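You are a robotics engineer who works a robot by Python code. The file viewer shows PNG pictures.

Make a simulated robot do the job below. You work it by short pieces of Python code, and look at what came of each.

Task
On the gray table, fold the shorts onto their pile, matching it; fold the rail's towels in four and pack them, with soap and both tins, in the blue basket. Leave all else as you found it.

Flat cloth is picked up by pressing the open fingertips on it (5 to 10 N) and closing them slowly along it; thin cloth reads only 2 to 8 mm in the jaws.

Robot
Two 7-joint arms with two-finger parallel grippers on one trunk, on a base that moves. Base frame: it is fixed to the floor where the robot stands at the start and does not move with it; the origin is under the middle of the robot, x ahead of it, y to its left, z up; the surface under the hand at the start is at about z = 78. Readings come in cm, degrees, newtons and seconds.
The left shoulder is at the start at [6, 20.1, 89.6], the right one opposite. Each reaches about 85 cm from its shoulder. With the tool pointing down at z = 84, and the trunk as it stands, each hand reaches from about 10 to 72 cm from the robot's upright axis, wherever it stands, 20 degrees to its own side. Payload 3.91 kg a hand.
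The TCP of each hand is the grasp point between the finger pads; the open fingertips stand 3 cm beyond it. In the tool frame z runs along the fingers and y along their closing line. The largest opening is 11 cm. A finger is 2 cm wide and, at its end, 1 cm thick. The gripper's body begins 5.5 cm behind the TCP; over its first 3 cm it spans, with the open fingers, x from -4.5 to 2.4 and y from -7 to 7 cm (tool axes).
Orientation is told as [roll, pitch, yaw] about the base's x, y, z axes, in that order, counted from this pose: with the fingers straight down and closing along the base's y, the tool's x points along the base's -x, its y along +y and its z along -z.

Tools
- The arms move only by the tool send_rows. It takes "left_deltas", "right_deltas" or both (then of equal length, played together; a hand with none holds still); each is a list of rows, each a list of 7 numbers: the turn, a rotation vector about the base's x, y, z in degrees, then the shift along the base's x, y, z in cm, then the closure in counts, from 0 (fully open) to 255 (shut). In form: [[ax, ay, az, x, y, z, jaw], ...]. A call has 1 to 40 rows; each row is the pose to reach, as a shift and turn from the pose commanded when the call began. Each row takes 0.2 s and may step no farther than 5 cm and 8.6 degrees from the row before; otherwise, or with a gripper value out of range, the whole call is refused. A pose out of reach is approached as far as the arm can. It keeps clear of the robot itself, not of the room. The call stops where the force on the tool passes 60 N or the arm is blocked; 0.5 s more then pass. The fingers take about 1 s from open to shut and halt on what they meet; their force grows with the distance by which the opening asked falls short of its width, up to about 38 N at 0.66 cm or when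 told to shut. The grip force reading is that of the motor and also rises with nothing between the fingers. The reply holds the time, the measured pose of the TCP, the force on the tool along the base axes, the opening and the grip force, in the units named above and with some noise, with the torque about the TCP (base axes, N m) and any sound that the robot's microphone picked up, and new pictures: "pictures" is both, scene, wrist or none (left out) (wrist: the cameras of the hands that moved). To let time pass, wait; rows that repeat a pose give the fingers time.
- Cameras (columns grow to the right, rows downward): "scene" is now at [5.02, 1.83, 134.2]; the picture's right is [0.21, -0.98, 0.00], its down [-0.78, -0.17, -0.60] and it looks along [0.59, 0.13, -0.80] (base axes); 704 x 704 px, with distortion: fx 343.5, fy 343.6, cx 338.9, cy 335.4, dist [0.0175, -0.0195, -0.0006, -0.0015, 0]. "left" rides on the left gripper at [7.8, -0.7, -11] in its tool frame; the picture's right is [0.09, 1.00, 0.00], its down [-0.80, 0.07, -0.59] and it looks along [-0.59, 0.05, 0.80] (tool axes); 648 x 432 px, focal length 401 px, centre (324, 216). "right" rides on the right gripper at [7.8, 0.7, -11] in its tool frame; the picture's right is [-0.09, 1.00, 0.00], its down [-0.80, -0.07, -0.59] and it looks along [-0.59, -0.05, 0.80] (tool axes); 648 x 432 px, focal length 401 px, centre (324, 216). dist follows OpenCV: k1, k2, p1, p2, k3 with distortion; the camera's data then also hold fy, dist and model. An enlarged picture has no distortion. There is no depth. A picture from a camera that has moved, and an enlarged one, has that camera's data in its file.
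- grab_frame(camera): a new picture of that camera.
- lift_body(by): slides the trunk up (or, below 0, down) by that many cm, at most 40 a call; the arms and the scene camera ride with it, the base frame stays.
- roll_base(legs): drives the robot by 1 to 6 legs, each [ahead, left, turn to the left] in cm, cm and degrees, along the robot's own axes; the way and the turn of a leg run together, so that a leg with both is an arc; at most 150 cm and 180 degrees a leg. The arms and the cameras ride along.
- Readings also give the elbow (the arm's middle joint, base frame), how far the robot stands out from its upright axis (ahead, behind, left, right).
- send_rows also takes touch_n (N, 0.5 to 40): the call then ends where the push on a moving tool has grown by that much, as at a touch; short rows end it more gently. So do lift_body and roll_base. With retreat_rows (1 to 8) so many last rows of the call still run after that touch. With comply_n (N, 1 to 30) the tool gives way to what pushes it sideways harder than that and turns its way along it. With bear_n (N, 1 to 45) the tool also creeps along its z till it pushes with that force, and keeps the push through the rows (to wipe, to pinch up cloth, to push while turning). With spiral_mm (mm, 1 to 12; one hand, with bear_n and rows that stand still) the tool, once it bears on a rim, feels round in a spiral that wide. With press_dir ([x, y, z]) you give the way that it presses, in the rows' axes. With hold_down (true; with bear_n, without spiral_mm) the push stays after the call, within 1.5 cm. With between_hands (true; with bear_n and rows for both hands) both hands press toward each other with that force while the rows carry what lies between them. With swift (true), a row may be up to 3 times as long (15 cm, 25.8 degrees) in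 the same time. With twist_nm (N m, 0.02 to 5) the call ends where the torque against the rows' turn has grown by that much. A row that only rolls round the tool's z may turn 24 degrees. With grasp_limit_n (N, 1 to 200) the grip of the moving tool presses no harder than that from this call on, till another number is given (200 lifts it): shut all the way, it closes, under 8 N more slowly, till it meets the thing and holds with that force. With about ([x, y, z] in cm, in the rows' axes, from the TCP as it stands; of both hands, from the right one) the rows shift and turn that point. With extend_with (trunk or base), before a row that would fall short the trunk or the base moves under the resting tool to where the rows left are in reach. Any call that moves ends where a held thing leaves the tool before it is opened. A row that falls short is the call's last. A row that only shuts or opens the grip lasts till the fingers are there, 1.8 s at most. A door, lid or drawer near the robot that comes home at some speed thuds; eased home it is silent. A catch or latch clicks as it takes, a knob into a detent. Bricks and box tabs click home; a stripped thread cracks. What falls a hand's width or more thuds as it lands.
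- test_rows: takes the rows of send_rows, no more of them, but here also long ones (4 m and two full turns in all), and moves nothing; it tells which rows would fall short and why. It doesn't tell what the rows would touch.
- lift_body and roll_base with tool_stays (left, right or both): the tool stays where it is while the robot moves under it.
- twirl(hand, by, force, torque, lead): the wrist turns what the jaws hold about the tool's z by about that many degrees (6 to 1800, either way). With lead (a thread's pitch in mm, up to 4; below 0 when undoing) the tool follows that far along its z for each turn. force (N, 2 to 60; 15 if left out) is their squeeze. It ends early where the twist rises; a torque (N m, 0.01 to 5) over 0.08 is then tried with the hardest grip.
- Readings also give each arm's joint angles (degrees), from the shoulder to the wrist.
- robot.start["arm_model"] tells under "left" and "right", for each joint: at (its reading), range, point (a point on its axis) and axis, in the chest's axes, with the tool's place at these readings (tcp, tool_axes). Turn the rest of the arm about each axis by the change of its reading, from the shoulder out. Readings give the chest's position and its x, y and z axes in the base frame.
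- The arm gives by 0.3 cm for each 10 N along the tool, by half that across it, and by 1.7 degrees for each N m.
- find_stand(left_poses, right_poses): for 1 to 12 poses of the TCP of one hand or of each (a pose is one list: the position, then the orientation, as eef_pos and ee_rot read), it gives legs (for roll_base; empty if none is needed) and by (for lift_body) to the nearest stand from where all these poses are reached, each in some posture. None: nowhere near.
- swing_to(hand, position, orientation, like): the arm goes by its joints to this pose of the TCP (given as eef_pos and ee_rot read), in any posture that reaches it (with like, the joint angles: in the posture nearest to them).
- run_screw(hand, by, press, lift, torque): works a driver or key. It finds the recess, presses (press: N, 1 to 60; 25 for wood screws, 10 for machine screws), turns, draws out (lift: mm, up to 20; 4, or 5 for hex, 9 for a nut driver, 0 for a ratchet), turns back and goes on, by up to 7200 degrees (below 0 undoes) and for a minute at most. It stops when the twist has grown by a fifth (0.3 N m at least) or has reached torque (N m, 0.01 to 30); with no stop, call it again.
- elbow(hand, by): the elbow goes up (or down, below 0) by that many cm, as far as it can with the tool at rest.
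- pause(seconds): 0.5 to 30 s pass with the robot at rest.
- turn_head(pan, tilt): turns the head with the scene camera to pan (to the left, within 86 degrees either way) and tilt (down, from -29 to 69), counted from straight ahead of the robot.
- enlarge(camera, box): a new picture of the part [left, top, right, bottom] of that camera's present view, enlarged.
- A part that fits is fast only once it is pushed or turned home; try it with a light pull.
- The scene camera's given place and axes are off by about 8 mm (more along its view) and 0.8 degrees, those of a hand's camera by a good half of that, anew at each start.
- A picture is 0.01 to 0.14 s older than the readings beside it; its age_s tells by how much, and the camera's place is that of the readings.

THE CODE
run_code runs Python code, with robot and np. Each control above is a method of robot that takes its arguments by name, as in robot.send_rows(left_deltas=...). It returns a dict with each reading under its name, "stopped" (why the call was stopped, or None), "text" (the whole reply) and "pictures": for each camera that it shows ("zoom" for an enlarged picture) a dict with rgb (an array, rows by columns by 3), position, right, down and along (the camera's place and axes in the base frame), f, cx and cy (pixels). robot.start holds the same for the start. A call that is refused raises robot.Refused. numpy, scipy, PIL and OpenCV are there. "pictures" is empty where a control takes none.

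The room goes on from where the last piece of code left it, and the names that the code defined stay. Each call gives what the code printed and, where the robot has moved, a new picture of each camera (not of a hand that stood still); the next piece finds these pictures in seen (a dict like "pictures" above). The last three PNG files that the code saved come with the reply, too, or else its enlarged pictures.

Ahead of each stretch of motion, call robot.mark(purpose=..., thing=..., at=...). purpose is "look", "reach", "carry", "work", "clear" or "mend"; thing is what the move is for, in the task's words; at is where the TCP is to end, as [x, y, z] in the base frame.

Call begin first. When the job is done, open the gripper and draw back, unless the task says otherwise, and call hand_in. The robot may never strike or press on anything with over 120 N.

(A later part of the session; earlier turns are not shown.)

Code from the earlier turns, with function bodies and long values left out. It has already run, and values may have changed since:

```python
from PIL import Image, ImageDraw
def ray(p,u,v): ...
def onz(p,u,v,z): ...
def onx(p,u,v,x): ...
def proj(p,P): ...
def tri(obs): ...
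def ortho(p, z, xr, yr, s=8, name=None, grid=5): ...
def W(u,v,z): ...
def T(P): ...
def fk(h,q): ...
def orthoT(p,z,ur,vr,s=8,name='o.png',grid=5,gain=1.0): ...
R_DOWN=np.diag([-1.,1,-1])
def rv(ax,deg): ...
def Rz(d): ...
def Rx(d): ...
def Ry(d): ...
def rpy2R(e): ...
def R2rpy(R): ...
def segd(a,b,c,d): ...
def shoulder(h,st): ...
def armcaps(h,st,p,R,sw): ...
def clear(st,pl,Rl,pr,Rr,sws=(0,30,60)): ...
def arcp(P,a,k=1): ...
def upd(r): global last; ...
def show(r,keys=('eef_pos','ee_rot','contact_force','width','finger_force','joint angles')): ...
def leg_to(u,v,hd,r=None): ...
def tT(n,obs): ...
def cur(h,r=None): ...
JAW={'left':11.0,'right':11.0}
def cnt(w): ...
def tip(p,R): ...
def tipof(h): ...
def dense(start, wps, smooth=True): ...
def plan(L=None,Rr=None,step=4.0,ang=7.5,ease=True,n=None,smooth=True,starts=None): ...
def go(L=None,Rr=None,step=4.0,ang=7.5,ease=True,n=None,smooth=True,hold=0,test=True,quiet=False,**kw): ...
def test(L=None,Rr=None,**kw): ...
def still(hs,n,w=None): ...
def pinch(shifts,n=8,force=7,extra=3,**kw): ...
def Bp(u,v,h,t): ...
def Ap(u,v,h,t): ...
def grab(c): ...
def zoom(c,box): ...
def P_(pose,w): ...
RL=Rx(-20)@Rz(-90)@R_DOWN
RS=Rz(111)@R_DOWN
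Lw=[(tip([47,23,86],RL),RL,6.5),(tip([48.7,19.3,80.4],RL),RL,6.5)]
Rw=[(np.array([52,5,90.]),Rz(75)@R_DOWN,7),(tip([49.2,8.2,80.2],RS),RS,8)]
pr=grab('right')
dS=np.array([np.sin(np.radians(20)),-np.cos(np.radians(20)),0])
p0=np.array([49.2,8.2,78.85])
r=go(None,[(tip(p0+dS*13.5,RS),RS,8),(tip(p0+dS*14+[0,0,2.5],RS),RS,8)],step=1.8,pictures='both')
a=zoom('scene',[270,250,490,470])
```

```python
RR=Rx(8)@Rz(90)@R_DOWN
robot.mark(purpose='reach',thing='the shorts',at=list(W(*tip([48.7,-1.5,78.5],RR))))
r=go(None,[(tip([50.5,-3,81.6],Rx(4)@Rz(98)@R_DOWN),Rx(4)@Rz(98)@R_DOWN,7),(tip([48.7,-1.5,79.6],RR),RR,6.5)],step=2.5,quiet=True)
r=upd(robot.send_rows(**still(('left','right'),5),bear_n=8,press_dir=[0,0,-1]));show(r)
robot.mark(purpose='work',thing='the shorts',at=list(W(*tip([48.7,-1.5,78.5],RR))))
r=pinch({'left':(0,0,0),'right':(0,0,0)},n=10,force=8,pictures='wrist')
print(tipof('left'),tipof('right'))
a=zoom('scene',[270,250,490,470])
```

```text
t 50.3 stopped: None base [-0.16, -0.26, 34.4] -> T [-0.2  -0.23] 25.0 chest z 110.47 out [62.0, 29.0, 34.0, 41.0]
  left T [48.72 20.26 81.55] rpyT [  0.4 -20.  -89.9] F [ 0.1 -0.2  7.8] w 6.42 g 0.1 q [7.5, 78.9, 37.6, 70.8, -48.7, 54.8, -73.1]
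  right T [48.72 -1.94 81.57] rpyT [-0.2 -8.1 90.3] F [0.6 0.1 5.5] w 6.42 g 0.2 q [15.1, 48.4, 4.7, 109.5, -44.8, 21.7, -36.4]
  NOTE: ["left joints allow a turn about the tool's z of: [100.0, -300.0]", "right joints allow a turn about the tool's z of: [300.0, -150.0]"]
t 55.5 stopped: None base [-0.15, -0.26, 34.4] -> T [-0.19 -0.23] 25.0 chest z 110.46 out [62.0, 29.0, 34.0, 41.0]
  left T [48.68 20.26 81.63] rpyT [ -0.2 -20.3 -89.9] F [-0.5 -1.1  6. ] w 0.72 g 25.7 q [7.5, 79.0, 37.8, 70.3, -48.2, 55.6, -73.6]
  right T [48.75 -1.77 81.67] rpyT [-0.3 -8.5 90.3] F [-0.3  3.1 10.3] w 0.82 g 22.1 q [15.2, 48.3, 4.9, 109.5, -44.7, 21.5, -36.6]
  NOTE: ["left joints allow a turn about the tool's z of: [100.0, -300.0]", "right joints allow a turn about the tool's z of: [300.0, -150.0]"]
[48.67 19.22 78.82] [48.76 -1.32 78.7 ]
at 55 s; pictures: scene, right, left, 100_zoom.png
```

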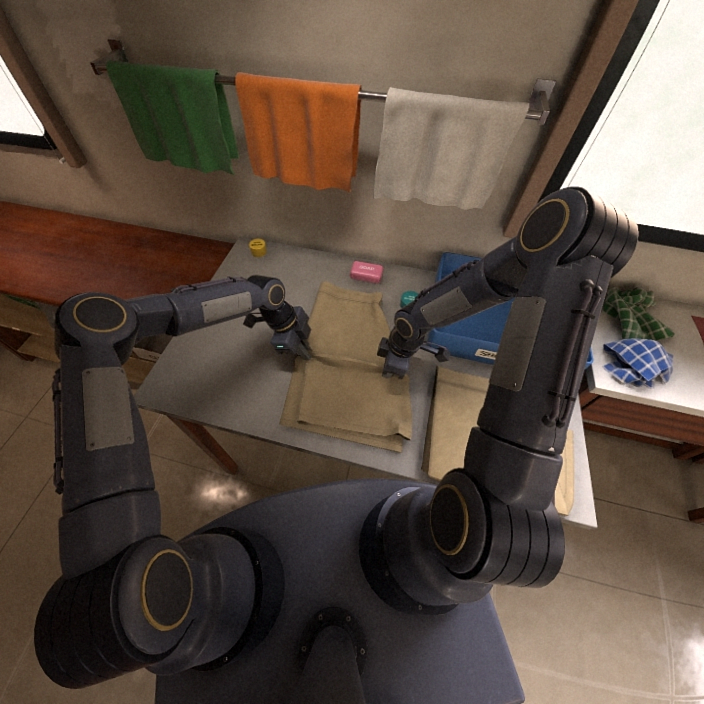

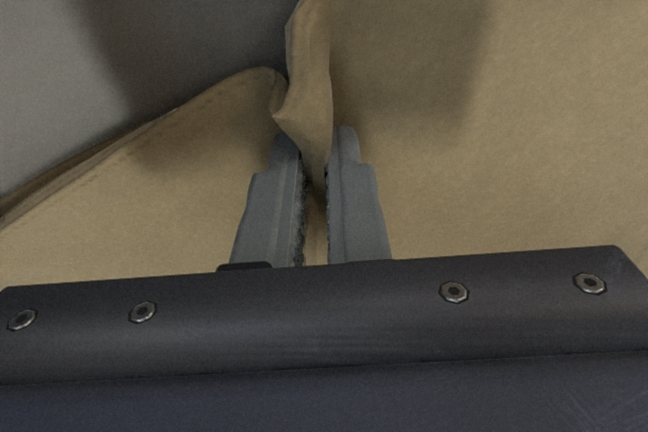

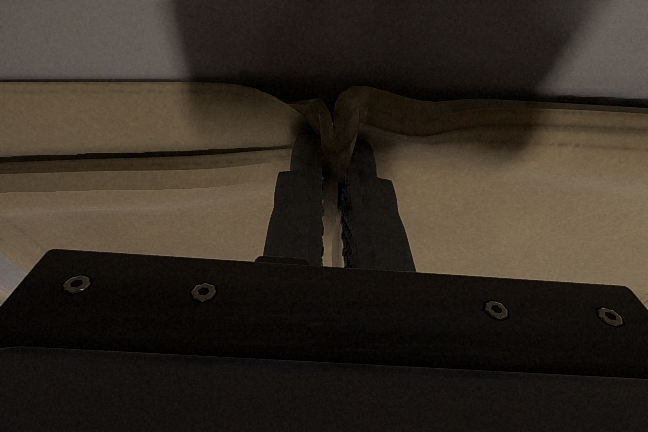

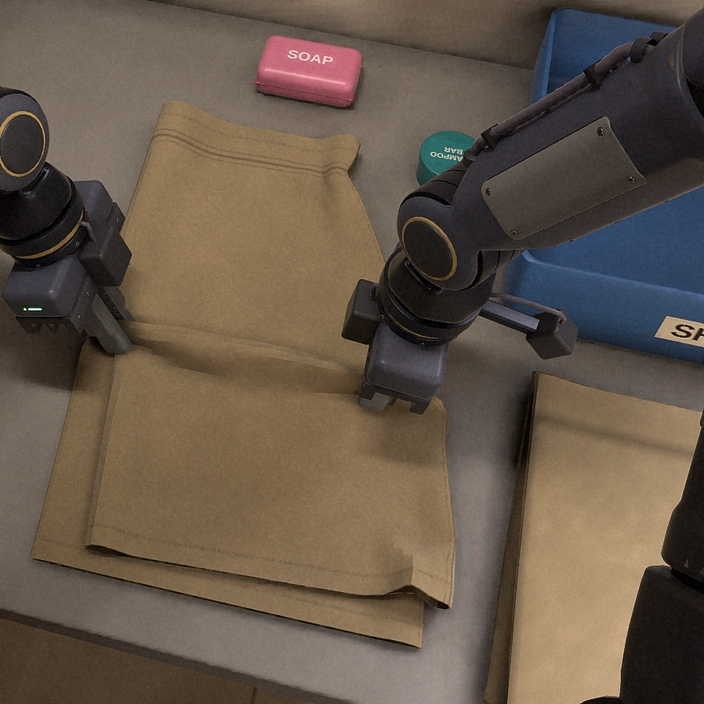

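```python
def SL(u,v,z,t,w=0): R=Ry(-t)@RL;return (tip([u,v,z],R),R,w)
def SR(u,v,z,t,w=0): R=Ry(-t)@RR;return (tip([u,v,z],R),R,w)
def SH(u,dv,z,t,w=0,sp=0.2): return SL(u,19.2+dv+sp,z+0.1,t,w),SR(u,-1.3+dv-sp,z,t,w)
def both(ws): return [w[0] for w in ws],[w[1] for w in ws]
ws=[SH(48.7,0,84,0,sp=0),SH(48.7,0,98,8),SH(49,-1,106,18),SH(49,-6,110,25)]
robot.mark(purpose='carry',thing='the shorts',at=list(W(*SH(29.2,-36,82.3,60)[1][0])))
r=go(*both(ws),step=3,pictures='both')
a=zoom('scene',[240,200,490,450])
```

```text
t 58.5 stopped: None base [-0.16, -0.26, 34.4] -> T [-0.2  -0.23] 25.0 chest z 110.55 out [54.0, 29.0, 37.0, 37.0]
  left T [ 47.83  14.35 112.32] rpyT [ 26.1 -17.9 -98.5] F [-0.9 -3.4 -1.9] w 0.68 g 24.2 q [2.1, 43.7, 51.9, 87.4, -43.4, 52.7, -61.2]
  right T [ 47.74  -8.02 112.32] rpyT [-24.6  -7.2  93.2] F [ 0.4  2.7 -1.5] w 0.76 g 19.9 q [12.8, -5.8, 14.3, 119.1, -29.8, 43.9, -52.0]
  NOTE: ["left joints allow a turn about the tool's z of: [120.0, -300.0]", "right joints allow a turn about the tool's z of: [230.0, -120.0]"]
at 60 s; pictures: scene, right, left, 104_zoom.png
```

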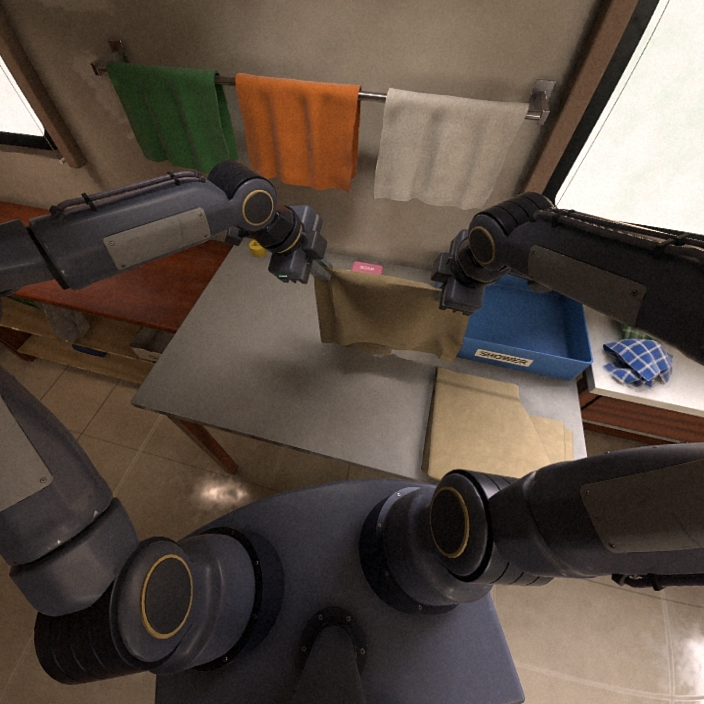

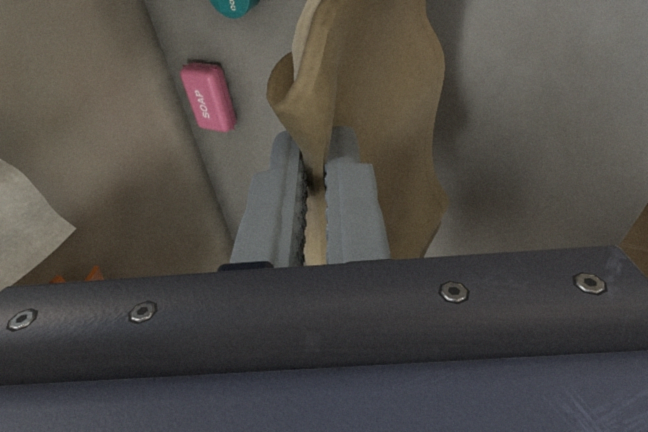

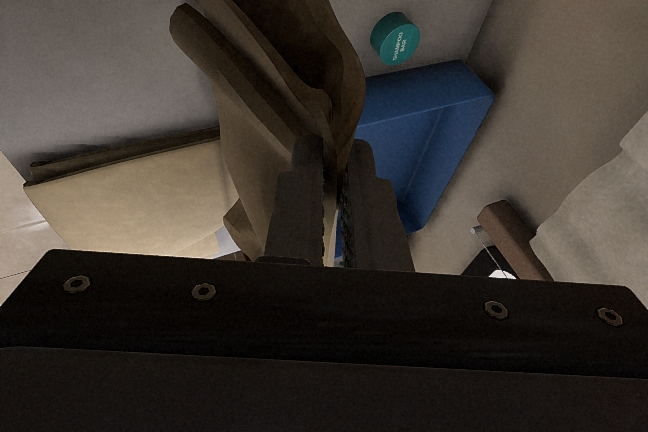

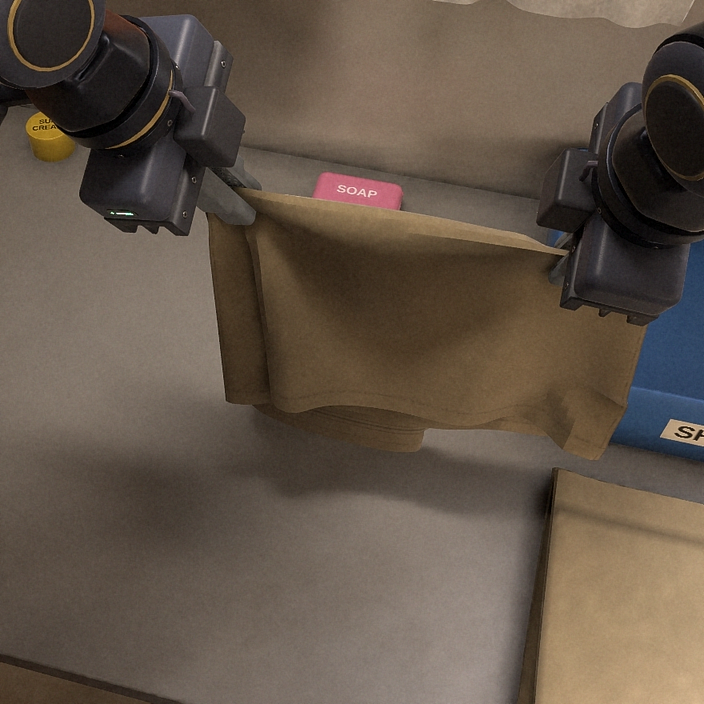

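```python
pl=r['pictures']['left'];pr=r['pictures']['right']
print('pile corner',T(onz(pl,24,184,80.6)),'left edge',T(onz(pl,215,140,80.6)),'lower',T(onz(pl,30,163,79.3)))
print('basket rim BL',T(onz(pl,494,97,86.6)),'soap',T(onz(pr,205,97,81)),'tin',T(onz(pl,400,42,81)))
ws=[SH(49.5,-22,110,33),SH(50,-36,109.5,42)]
test(*both(ws))
r=go(*both(ws),step=3.5,quiet=True)
lg=leg_to(-21,-27.5,0);print(lg)
r=upd(robot.roll_base(legs=[lg],tool_stays='both'));show(r)
```

```text
pile corner [ 26.38 -13.39  80.6 ] left edge [ 48.37 -13.39  80.6 ] lower [ 27.81 -11.71  79.3 ]
basket rim BL [ 88.34 -11.55  86.6 ] soap [81.58  8.62 81.  ] tin [73.24 -3.57 81.  ]
9 rows: every row is in reach
[-26.417943559269037, -22.297811307024954, -25.0]
t 72.6 stopped: None base [-16.23, -30.49, 9.6] -> T [-20.99 -27.43] 0.2 chest z 110.53 out [72.0, 29.0, 43.0, 30.0]
  left T [ 48.56 -15.25 111.66] rpyT [  43.8  -14.6 -103.3] F [-2.3 -3.1 -0.6] w 0.67 g 23.6 q [16.2, 46.1, 42.9, 72.5, -51.5, 36.7, -65.7]
  right T [ 48.57 -37.61 111.68] rpyT [-42.6  -5.6  95.6] F [ 0.3  2.3 -1.2] w 0.74 g 19.1 q [-29.0, 43.4, -26.4, 72.7, 0.8, 27.2, -85.9]
at 73 s; pictures: scene, right, left
```

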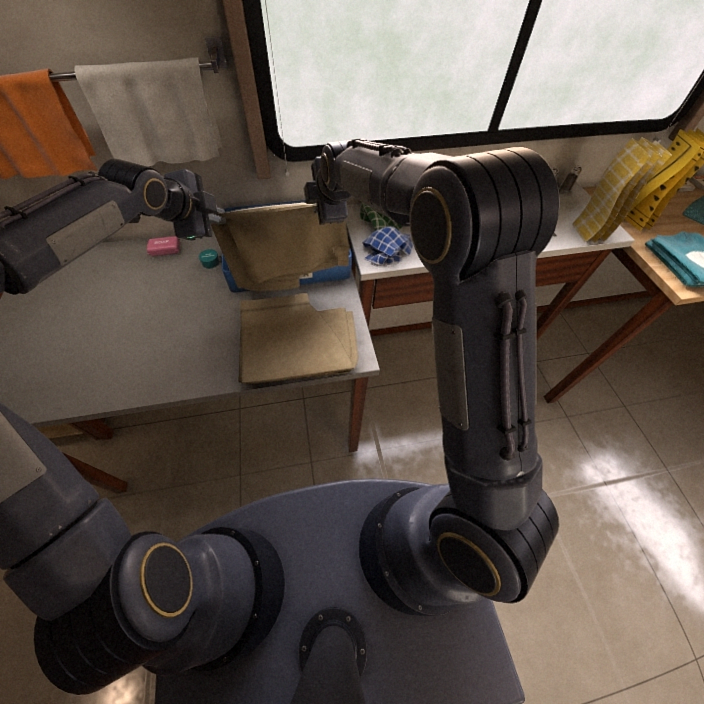

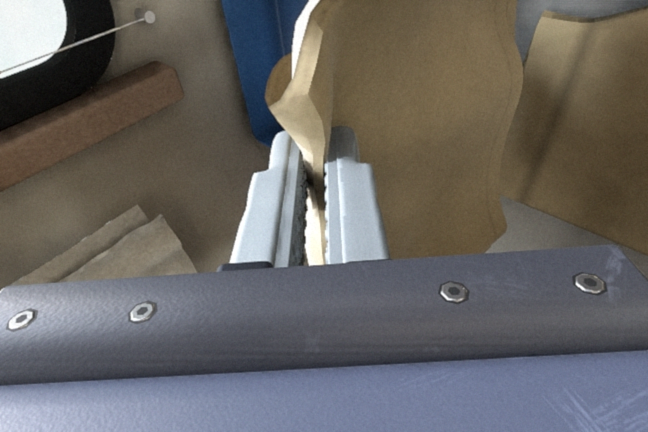

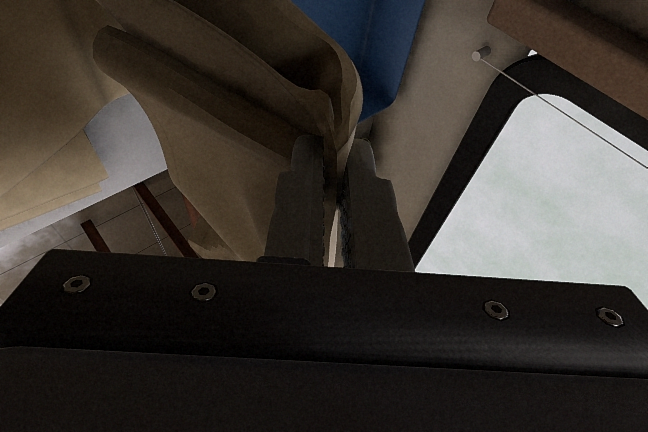

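```python
a=zoom('scene',[190,190,400,400]);pl=grab('left');pr=grab('right')
print(tipof('left'),tipof('right'),proj(a,[W(*tipof('left')),W(*tipof('right'))]))
print('pile waist R (right cam)',T(onz(pr,545,12,80.6)),'left edge',T(onz(pr,640,240,80.6)),T(onz(pr,505,198,80.6)))
print('pile waist R (left cam)',T(onz(pl,133,95,80.6)))
Image.fromarray(a['rgb']).save('a.png')
_=orthoT(a,80.6,(20,62),(-50,-5),s=14,name='b.png',gain=1.4)
```

```text
[ 50.46 -16.26 109.56] [ 50.57 -37.2  109.48] [[128.13  81.61]
 [454.54  48.16]]
pile waist R (right cam) [ 52.19 -34.24  80.6 ] left edge [ 37.92 -15.82  80.6 ] [ 50.82 -14.37  80.6 ]
pile waist R (left cam) [ 51.03 -32.94  80.6 ]
at 74 s; pictures: a.png, b.png
```

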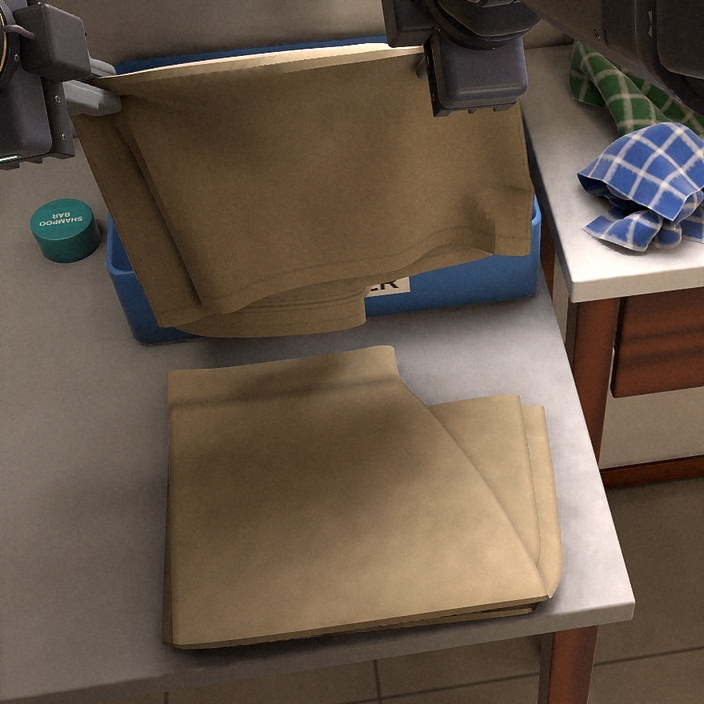

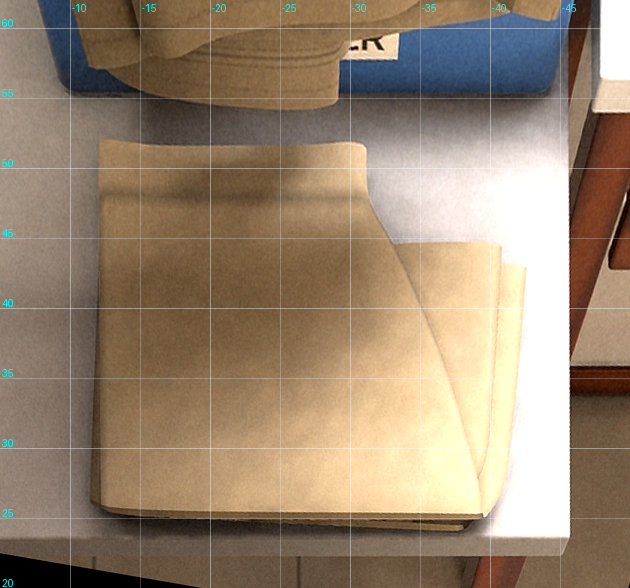

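```python
LOG=[]
def keep(r,tag):
    for k,p in r['pictures'].items(): LOG.append((tag,k,p))
DV=-36.5
ws=[SH(54.8,DV,108.8,45,sp=.1),SH(55.5,DV,106,46,sp=.1),SH(52,DV,102.5,48,sp=.1),SH(48.3,DV,98.7,50,sp=.1),SH(42,DV,93.8,53,sp=.1)]
ws2=[SH(37,DV,89.6,56,sp=.1),SH(32,DV,85,60,sp=.1),SH(29.3,DV,82.3,62,sp=.1)]
test(*both(ws+ws2),step=2)
r=go(*both(ws),step=1.8,pictures='both');keep(r,'drape1')
a=zoom('scene',[200,220,400,420])
```

```text
24 rows: every row is in reach
t 77.8 stopped: None base [-16.23, -30.48, 9.6] -> T [-20.99 -27.42] 0.2 chest z 110.52 out [64.0, 29.0, 29.0, 29.0]
  left T [ 39.71 -16.13  95.59] rpyT [  54.4  -11.7 -106.4] F [-2.9 -1.1  0.6] w 0.67 g 23.2 q [-21.1, 48.7, -26.3, 106.2, -37.9, -29.3, -55.0]
  right T [ 39.61 -38.27  95.59] rpyT [-53.1  -4.7  96.4] F [ 0.2 -0.1 -0.3] w 0.72 g 18.9 q [-25.4, 48.9, -23.2, 107.5, 2.8, -24.1, -89.1]
  NOTE: ["left joints allow a turn about the tool's z of: [200.0, -360.0]", "right joints allow a turn about the tool's z of: [360.0, -200.0]"]
at 78 s; pictures: scene, right, left, 117_zoom.png
```

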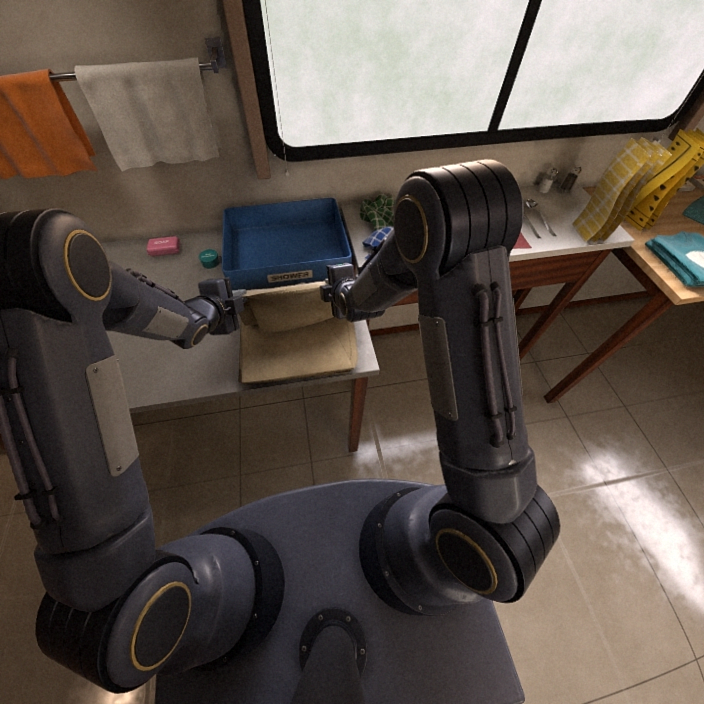

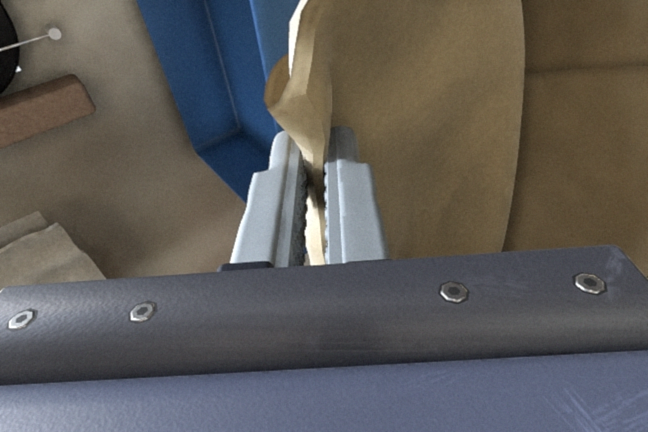

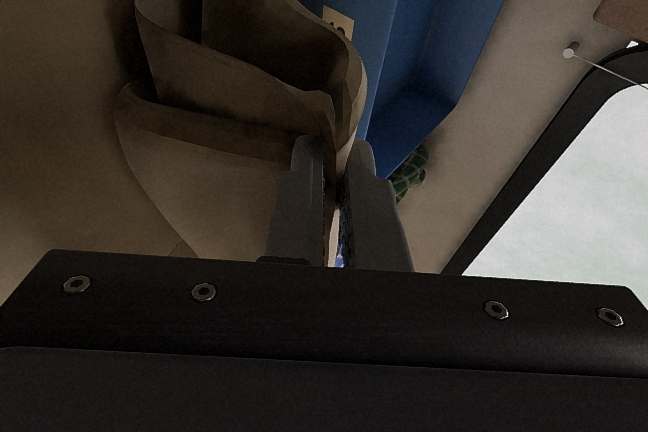

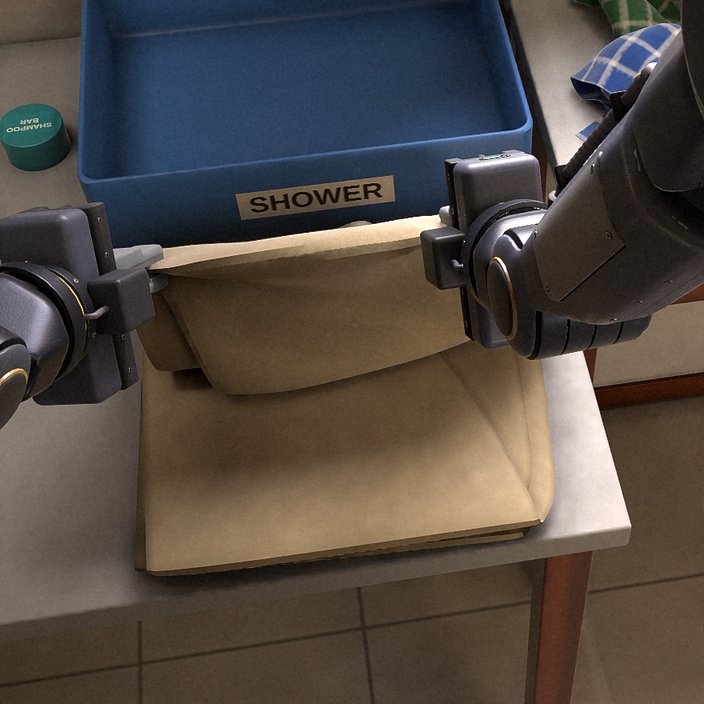

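```python
r=go(*both(ws2),step=1.8,pictures='both');keep(r,'drape2')
a=zoom('scene',[215,260,385,430])
Image.fromarray(a['rgb']).save('a.png')
_=orthoT(a,81.3,(20,62),(-50,-5),s=14,name='b.png',gain=1.4)
```

```text
t 80.7 stopped: None base [-16.22, -30.48, 9.6] -> T [-20.98 -27.42] 0.2 chest z 110.64 out [51.0, 29.0, 29.0, 29.0]
  left T [ 26.92 -16.16  83.81] rpyT [  64.    -9.5 -107.7] F [-1.8 -0.4  3.3] w 0.65 g 22.6 q [-19.3, 74.3, -28.0, 124.6, -14.6, -78.9, -75.4]
  right T [ 26.76 -38.28  83.85] rpyT [-62.6  -3.6  97. ] F [ 2.6 -0.4  2.3] w 0.72 g 19.2 q [-21.2, 73.4, -19.4, 125.9, 5.8, -76.0, -85.3]
  NOTE: ["left joints allow a turn about the tool's z of: [160.0, -360.0]", "right joints allow a turn about the tool's z of: [360.0, -80.0]"]
at 81 s; pictures: scene, right, left, a.png, b.png
```

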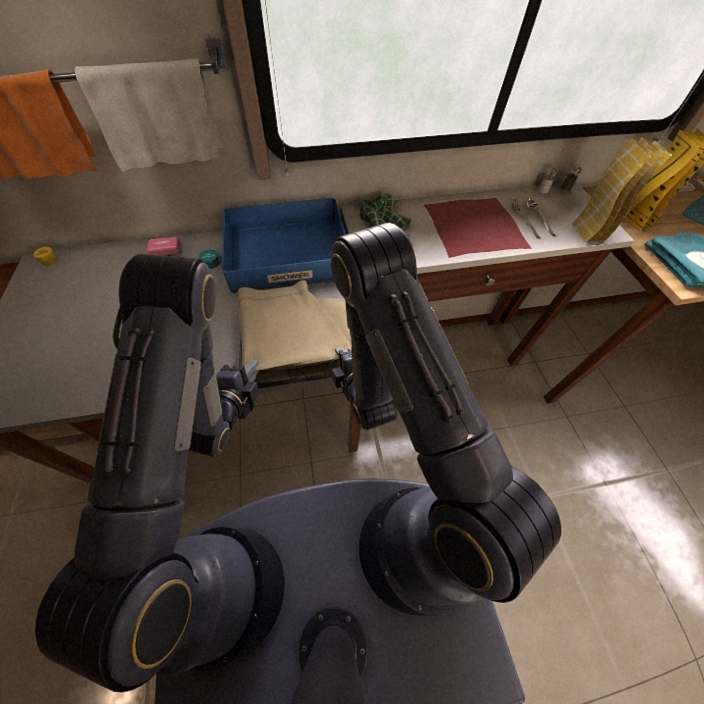

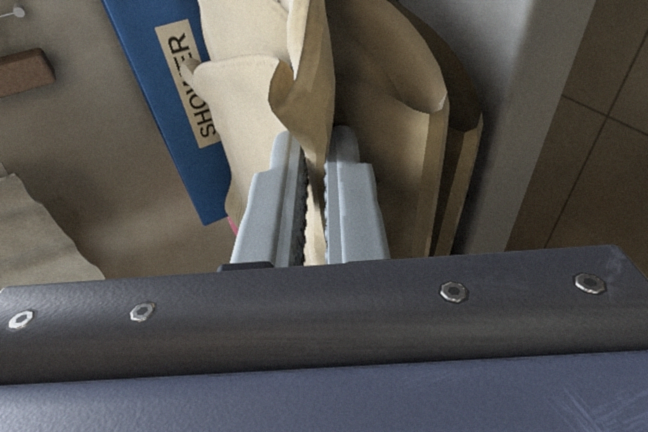

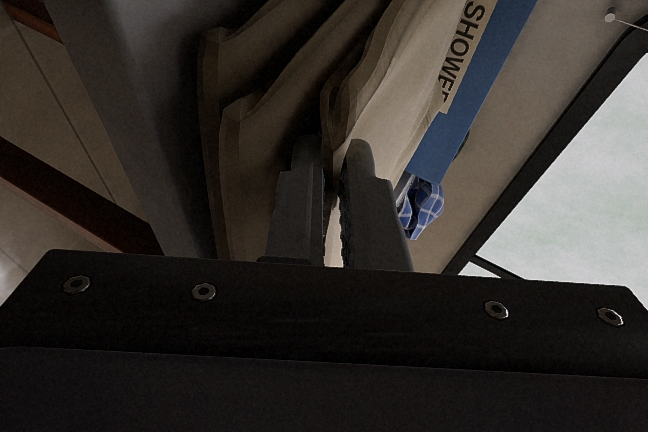

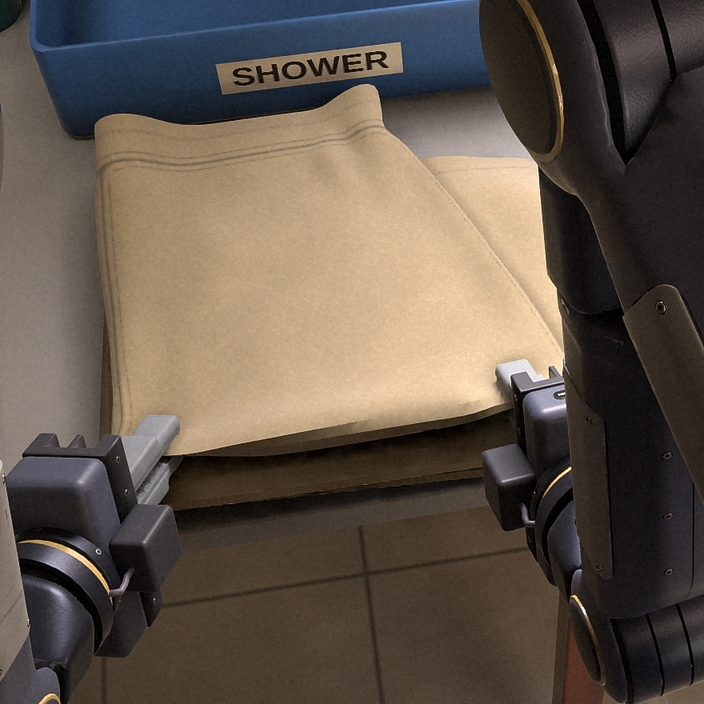

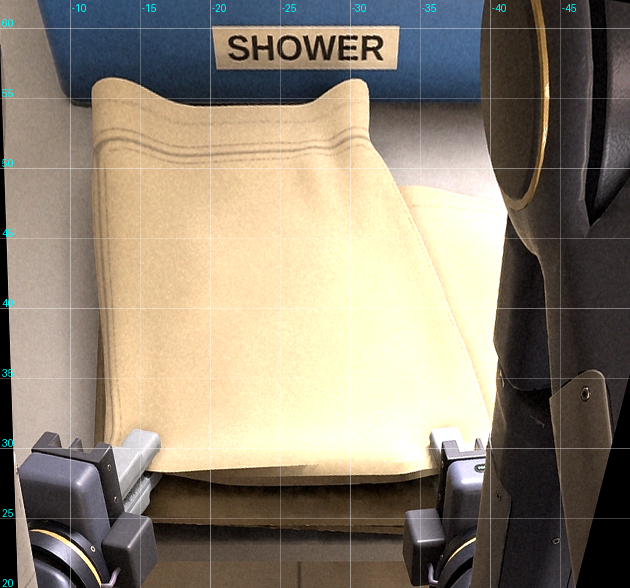

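```python
r=go(*both([SH(27.3,DV,82.2,64,sp=.1)]),n=4,quiet=True)
robot.mark(purpose='clear',thing='the shorts',at=list(W(*SH(20,DV,88,60)[1][0])))
r=go(*both([SH(27.5,DV,82.6,64,w=2.4,sp=.1)]),n=3,ease=False,hold=1,quiet=True)
r=go(*both([SH(24,DV,83,66,w=2.8,sp=.1),SH(21,DV,85,66,w=3,sp=.1),SH(22,DV,93,62,w=4,sp=2)]),step=2.5,pictures='both');keep(r,'released')
a=zoom('scene',[215,260,385,430])
Image.fromarray(a['rgb']).save('a.png')
_=orthoT(a,81.3,(20,62),(-50,-5),s=14,name='b.png',gain=1.2)
```

```text
TEST: left hand would fall short: row 4, 5 (row 4: the arm would meet the robot's body; short by 1.1 cm and 0.0 degrees; another posture of the arm reaches the last pose; with extend_with the robot looks for a place from which the rows are in reach)
right hand would fall short: row 3, 4, 5, 6, 7 (row 3: the arm would meet the robot's body; short by 0.8 cm and 0.0 degrees; another posture of the arm reaches the last pose; with extend_with the robot looks for a place from which the rows are in reach)
Traceback (most recent call last):
  File "code36", line 4, in <module>
    r=go(*both([SH(24,DV,83,66,w=2.8,sp=.1),SH(21,DV,85,66,w=3,sp=.1),SH(22,DV,93,62,w=4,sp=2)]),step=2.5,pictures='both');keep(r,'released')
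  File "code12", line 54, in go
    print('TEST:',t);raise RuntimeError('rows fall short')
                     ^^^^^^^^^^^^^^^^^^^^^^^^^^^^^^^^^^^^^
RuntimeError: rows fall short
at 83 s; pictures: scene, right, left
```

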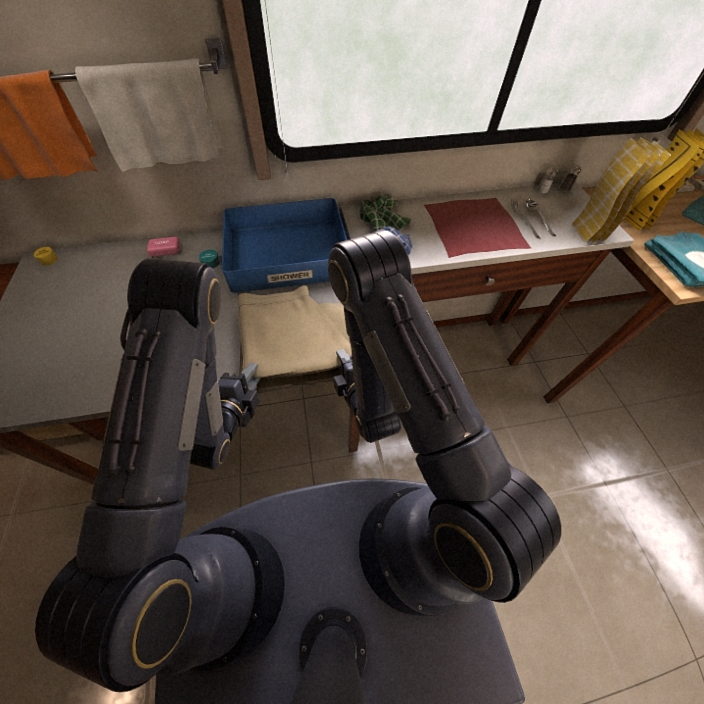

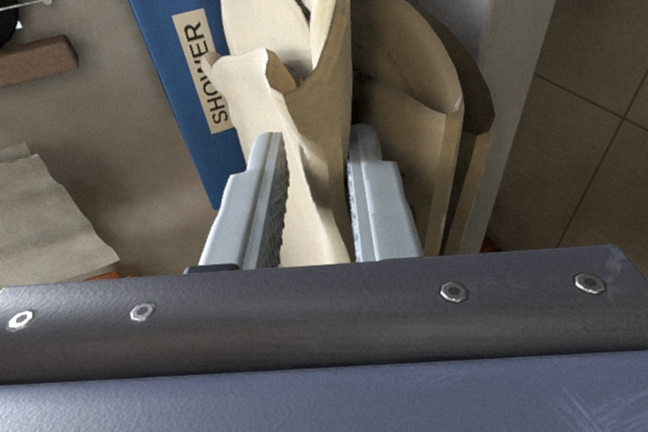

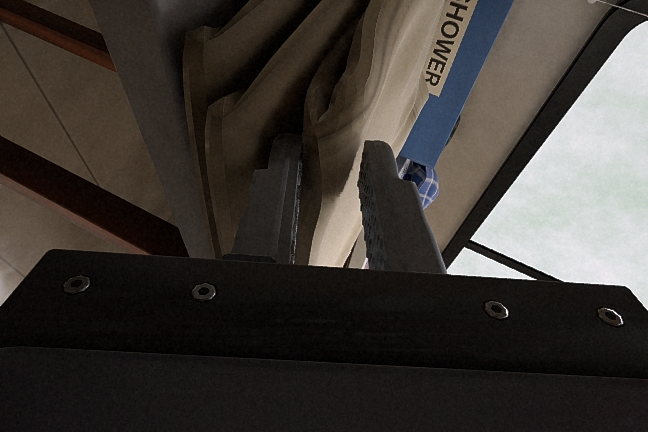

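```python
ws=[SH(25,DV,82.6,56,w=2.6,sp=.1),SH(22.3,DV,83,46,w=2.6,sp=.1),SH(22,DV,87,42,w=2.8,sp=.3),SH(26,DV,96,35,w=4,sp=3)]
test(*both(ws),step=2.5,ang=6)
r=go(*both(ws),step=2.5,ang=6,pictures='both');keep(r,'released')
a=zoom('scene',[215,260,385,430])
Image.fromarray(a['rgb']).save('a.png')
_=orthoT(a,81.3,(20,62),(-50,-5),s=14,name='b.png',gain=1.2)
```

```text
11 rows: every row is in reach
t 85.7 stopped: None base [-16.22, -30.48, 9.6] -> T [-20.98 -27.42] 0.2 chest z 110.56 out [49.0, 29.0, 35.0, 30.0]
  left T [ 24.24 -13.19  98.03] rpyT [  35.6  -16.2 -101.6] F [-2.  -0.5  0.5] w 3.93 g 0.0 q [-8.8, 23.4, -9.3, 128.6, -59.2, -7.0, -40.3]
  right T [ 24.05 -41.21  97.87] rpyT [-33.5  -7.1  94.5] F [ 0.1 -0.2  0.2] w 3.97 g 0.1 q [-36.3, 27.5, -31.5, 129.2, 9.8, -4.5, -96.4]
  NOTE: ["left joints allow a turn about the tool's z of: [160.0, -360.0]", "right joints allow a turn about the tool's z of: [350.0, -180.0]"]
at 86 s; pictures: scene, right, left, a.png, b.png
```

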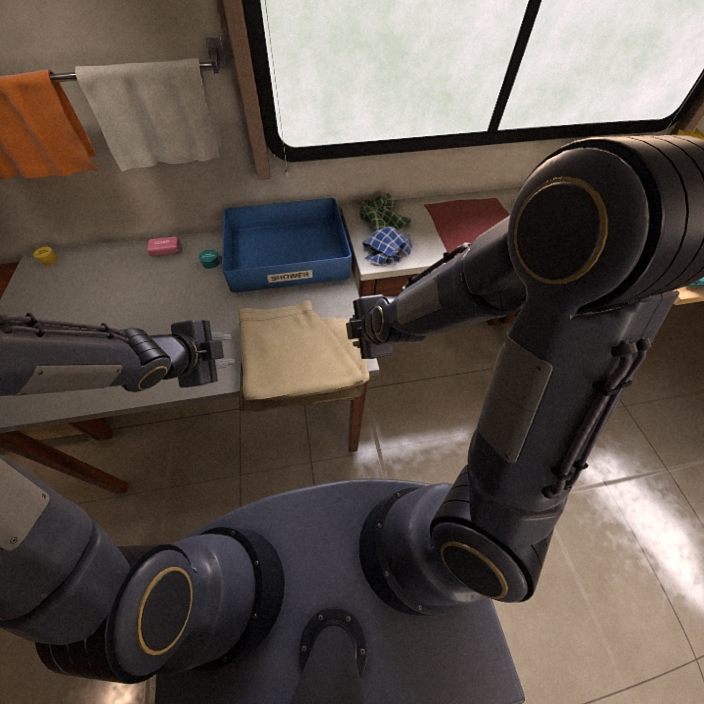

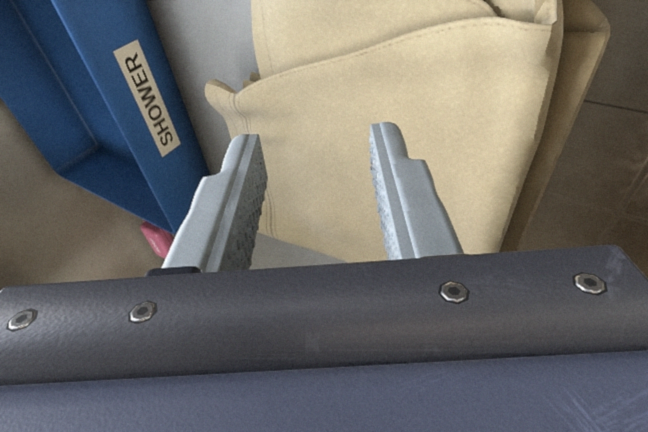

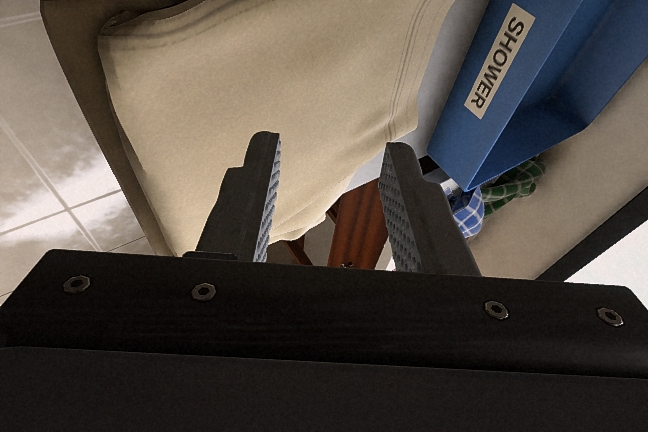

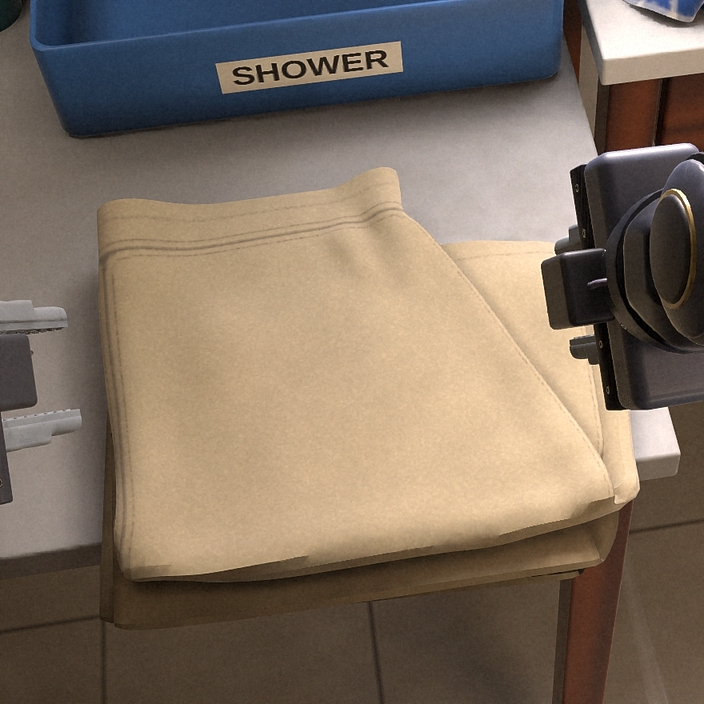

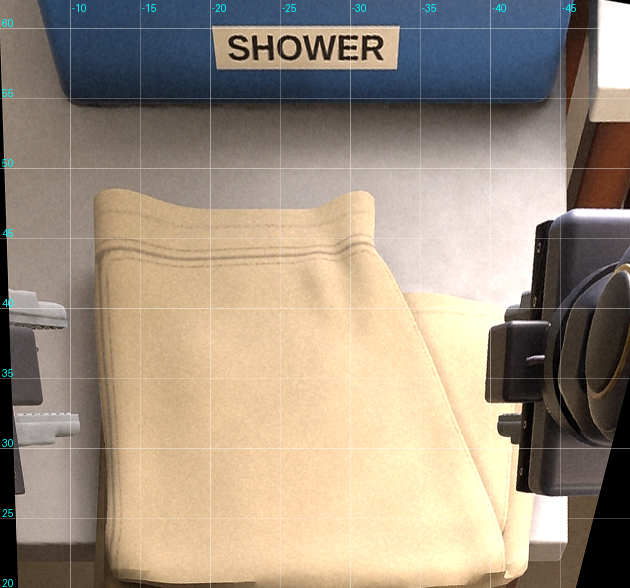

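```python
a=zoom('scene',[230,340,330,440]);b=zoom('scene',[295,330,395,430])
pl=grab('left');pr=grab('right');LOG+= [('rel','zl',a),('rel','zr',b)]
full=zoom('scene',[215,270,385,440])
_=orthoT(full,80.2,(12,56),(-50,-5),s=16,name='c.png',gain=1.3)
Image.fromarray(a['rgb']).save('a.png');Image.fromarray(b['rgb']).save('b.png')
```

```text
at 86 s; pictures: c.png, a.png, b.png
```

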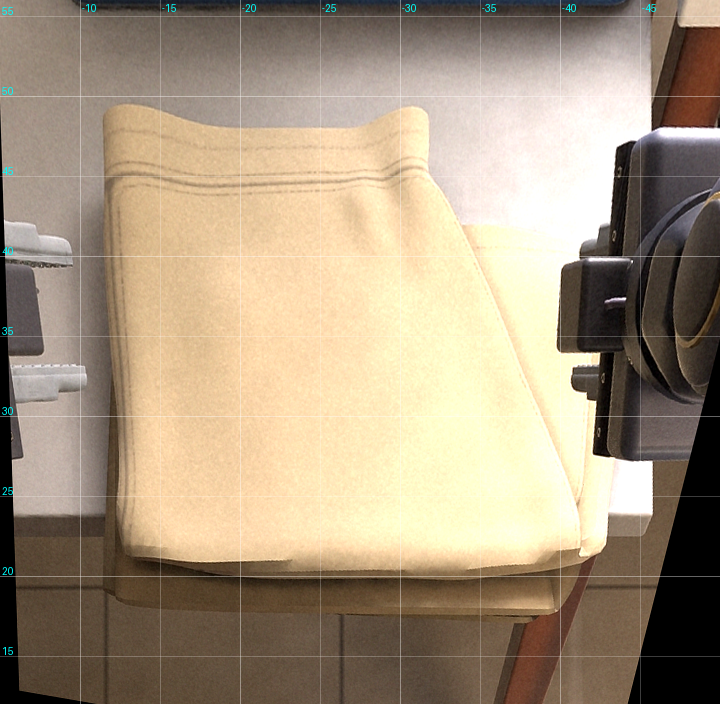

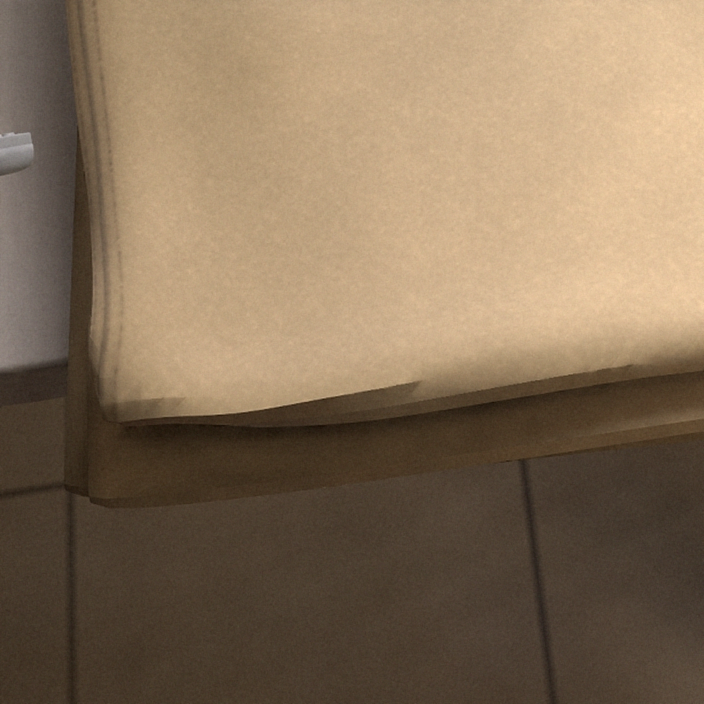

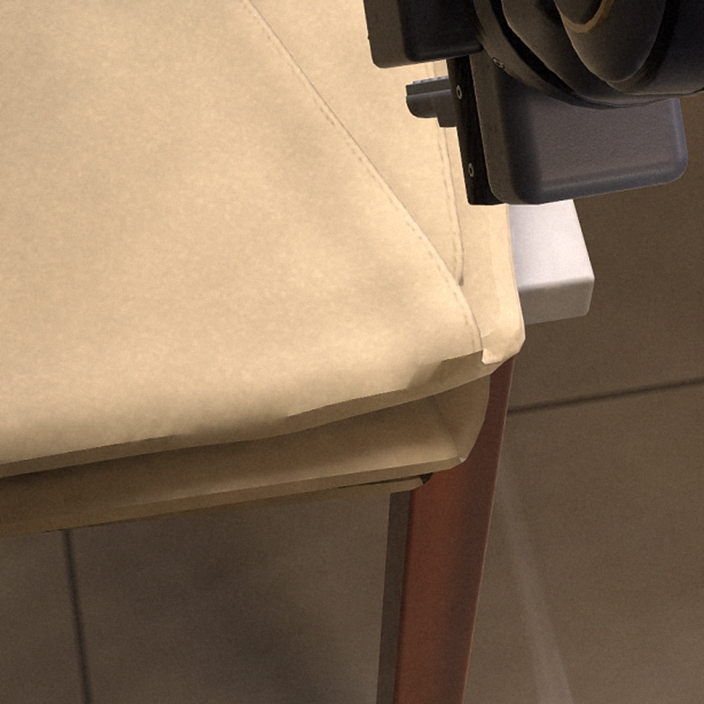

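```python
c=zoom('right',[440,0,648,200]);d=zoom('left',[0,0,260,260])
tT('pile near R',[(b,465,458),(pr,608,30)])
tT('top fold R',[(b,484,358),(pr,553,22)])
tT('top fold L',[(a,110,418),(pl,100,35)])
tT('waist R',[(full,385,128),(pr,210,85)])
print(proj(full,[W(48,-31,82)]))
Image.fromarray(c['rgb']).save('a.png');Image.fromarray(np.clip(d['rgb']*1.6,0,255).astype(np.uint8)).save('b.png');Image.fromarray(full['rgb']).save('c.png')
```

```text
pile near R [ 18.3  -40.43  78.38] [0.5 0.5]
top fold R [ 20.88 -41.42  80.63] [0.41 0.41]
top fold L [ 20.19 -13.84  83.6 ] [0.47 0.47]
waist R [ 50.85 -31.28  79.06] [0.63 0.63]
[[384.95 122.47]]
at 86 s; pictures: a.png, b.png, c.png
```

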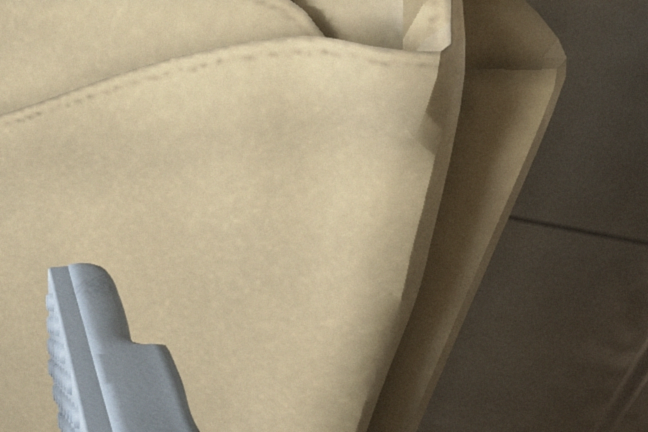

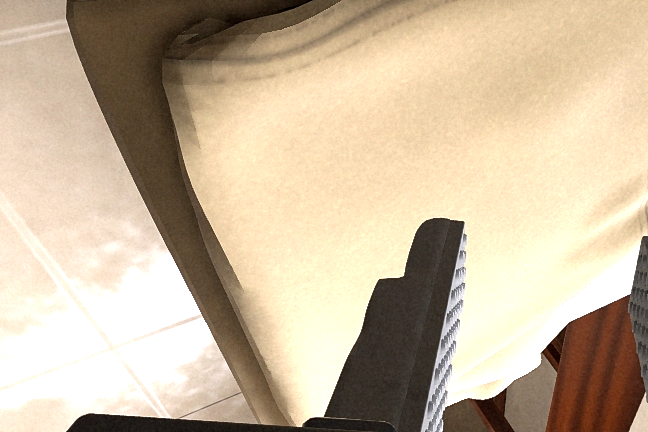

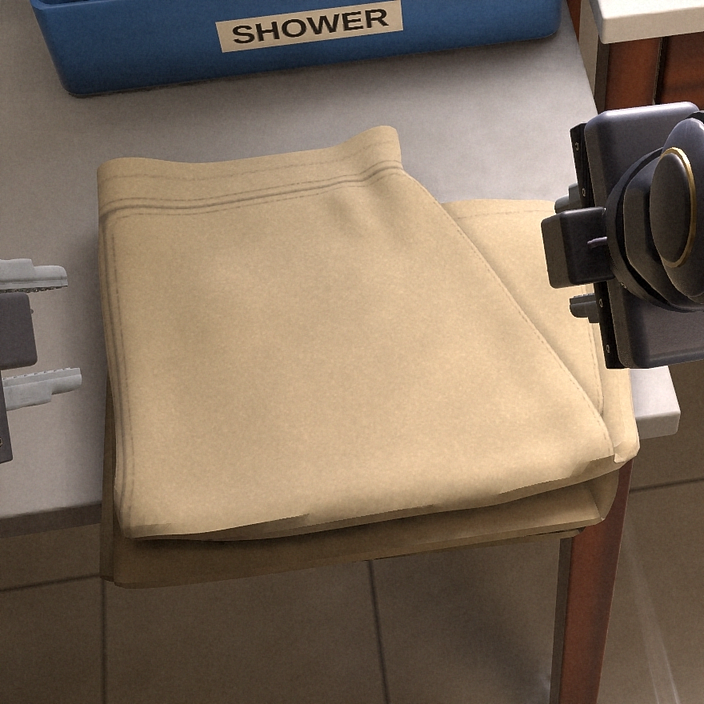

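```python
RL3=Rx(-15)@Rz(-90)@R_DOWN;RR3=Rx(10)@Rz(90)@R_DOWN
robot.mark(purpose='mend',thing='the pile of shorts',at=list(W(41,-34,84)))
r=go([(tip([32,-16,89],RL3),RL3,8),(tip([33.5,-18,82.6],RL3),RL3,8)],[(tip([32,-36,89],RR3),RR3,8),(tip([33.5,-34,82.6],RR3),RR3,8)],quiet=True)
r=upd(robot.send_rows(**still(('left','right'),6),bear_n=5,press_dir=[0,0,-1]));show(r)
print(tipof('left'),tipof('right'))
def slide(d,hs=('left','right'),n=6,force=5,**kw):
    rows={h+'_deltas':[[0,0,0,*map(float,W(*d)*(i/n)),cnt(JAW[h])] for i in range(1,n+1)] for h in hs}
    r=upd(robot.send_rows(**rows,bear_n=force,press_dir=[0,0,-1],**kw));show(r);return r
r=slide((3.5,0,0),pictures='both')
print(tipof('left'),tipof('right'))
full=zoom('scene',[215,270,385,440])
_=orthoT(full,80.2,(12,56),(-50,-5),s=16,name='c.png',gain=1.3)
```

```text
t 89.4 stopped: None base [-16.22, -30.48, 9.6] -> T [-20.98 -27.42] 0.2 chest z 110.53 out [60.0, 29.0, 42.0, 29.0]
  left T [ 33.45 -17.19  85.06] rpyT [ -0.2 -15.1 -90.2] F [-0.3 -0.7  4.7] w 7.92 g 0.0 q [16.5, 63.4, 31.5, 83.2, -46.8, 48.0, -56.1]
  right T [ 33.51 -34.49  85.23] rpyT [ 0.1 -9.8 90.1] F [ 0.7 -0.2  3.7] w 7.96 g 0.1 q [-23.4, 63.1, -23.9, 81.8, 17.3, 40.6, -91.8]
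  NOTE: ["left joints allow a turn about the tool's z of: [130.0, -290.0]", "right joints allow a turn about the tool's z of: [290.0, -130.0]"]
[ 33.44 -17.98  82.16] [ 33.5  -33.98  82.27]
t 91.0 stopped: None base [-16.23, -30.48, 9.6] -> T [-20.99 -27.42] 0.2 chest z 110.53 out [63.0, 29.0, 40.0, 29.0]
  left T [ 36.89 -17.23  85.01] rpyT [ -0.5 -15.1 -90.1] F [-2.7  0.4  4.4] w 7.94 g 0.4 q [15.0, 67.5, 32.3, 73.3, -45.1, 53.2, -60.5]
  right T [ 36.89 -34.48  85.11] rpyT [ 0.5 -9.8 90. ] F [-2.3  0.7  5.2] w 8.02 g 1.3 q [-21.1, 67.1, -23.8, 71.8, 16.4, 46.7, -90.7]
  NOTE: ["left joints allow a turn about the tool's z of: [120.0, -290.0]", "right joints allow a turn about the tool's z of: [290.0, -120.0]"]
[ 36.86 -18.01  82.11] [ 36.87 -33.97  82.15]
at 91 s; pictures: scene, right, left, c.png
```

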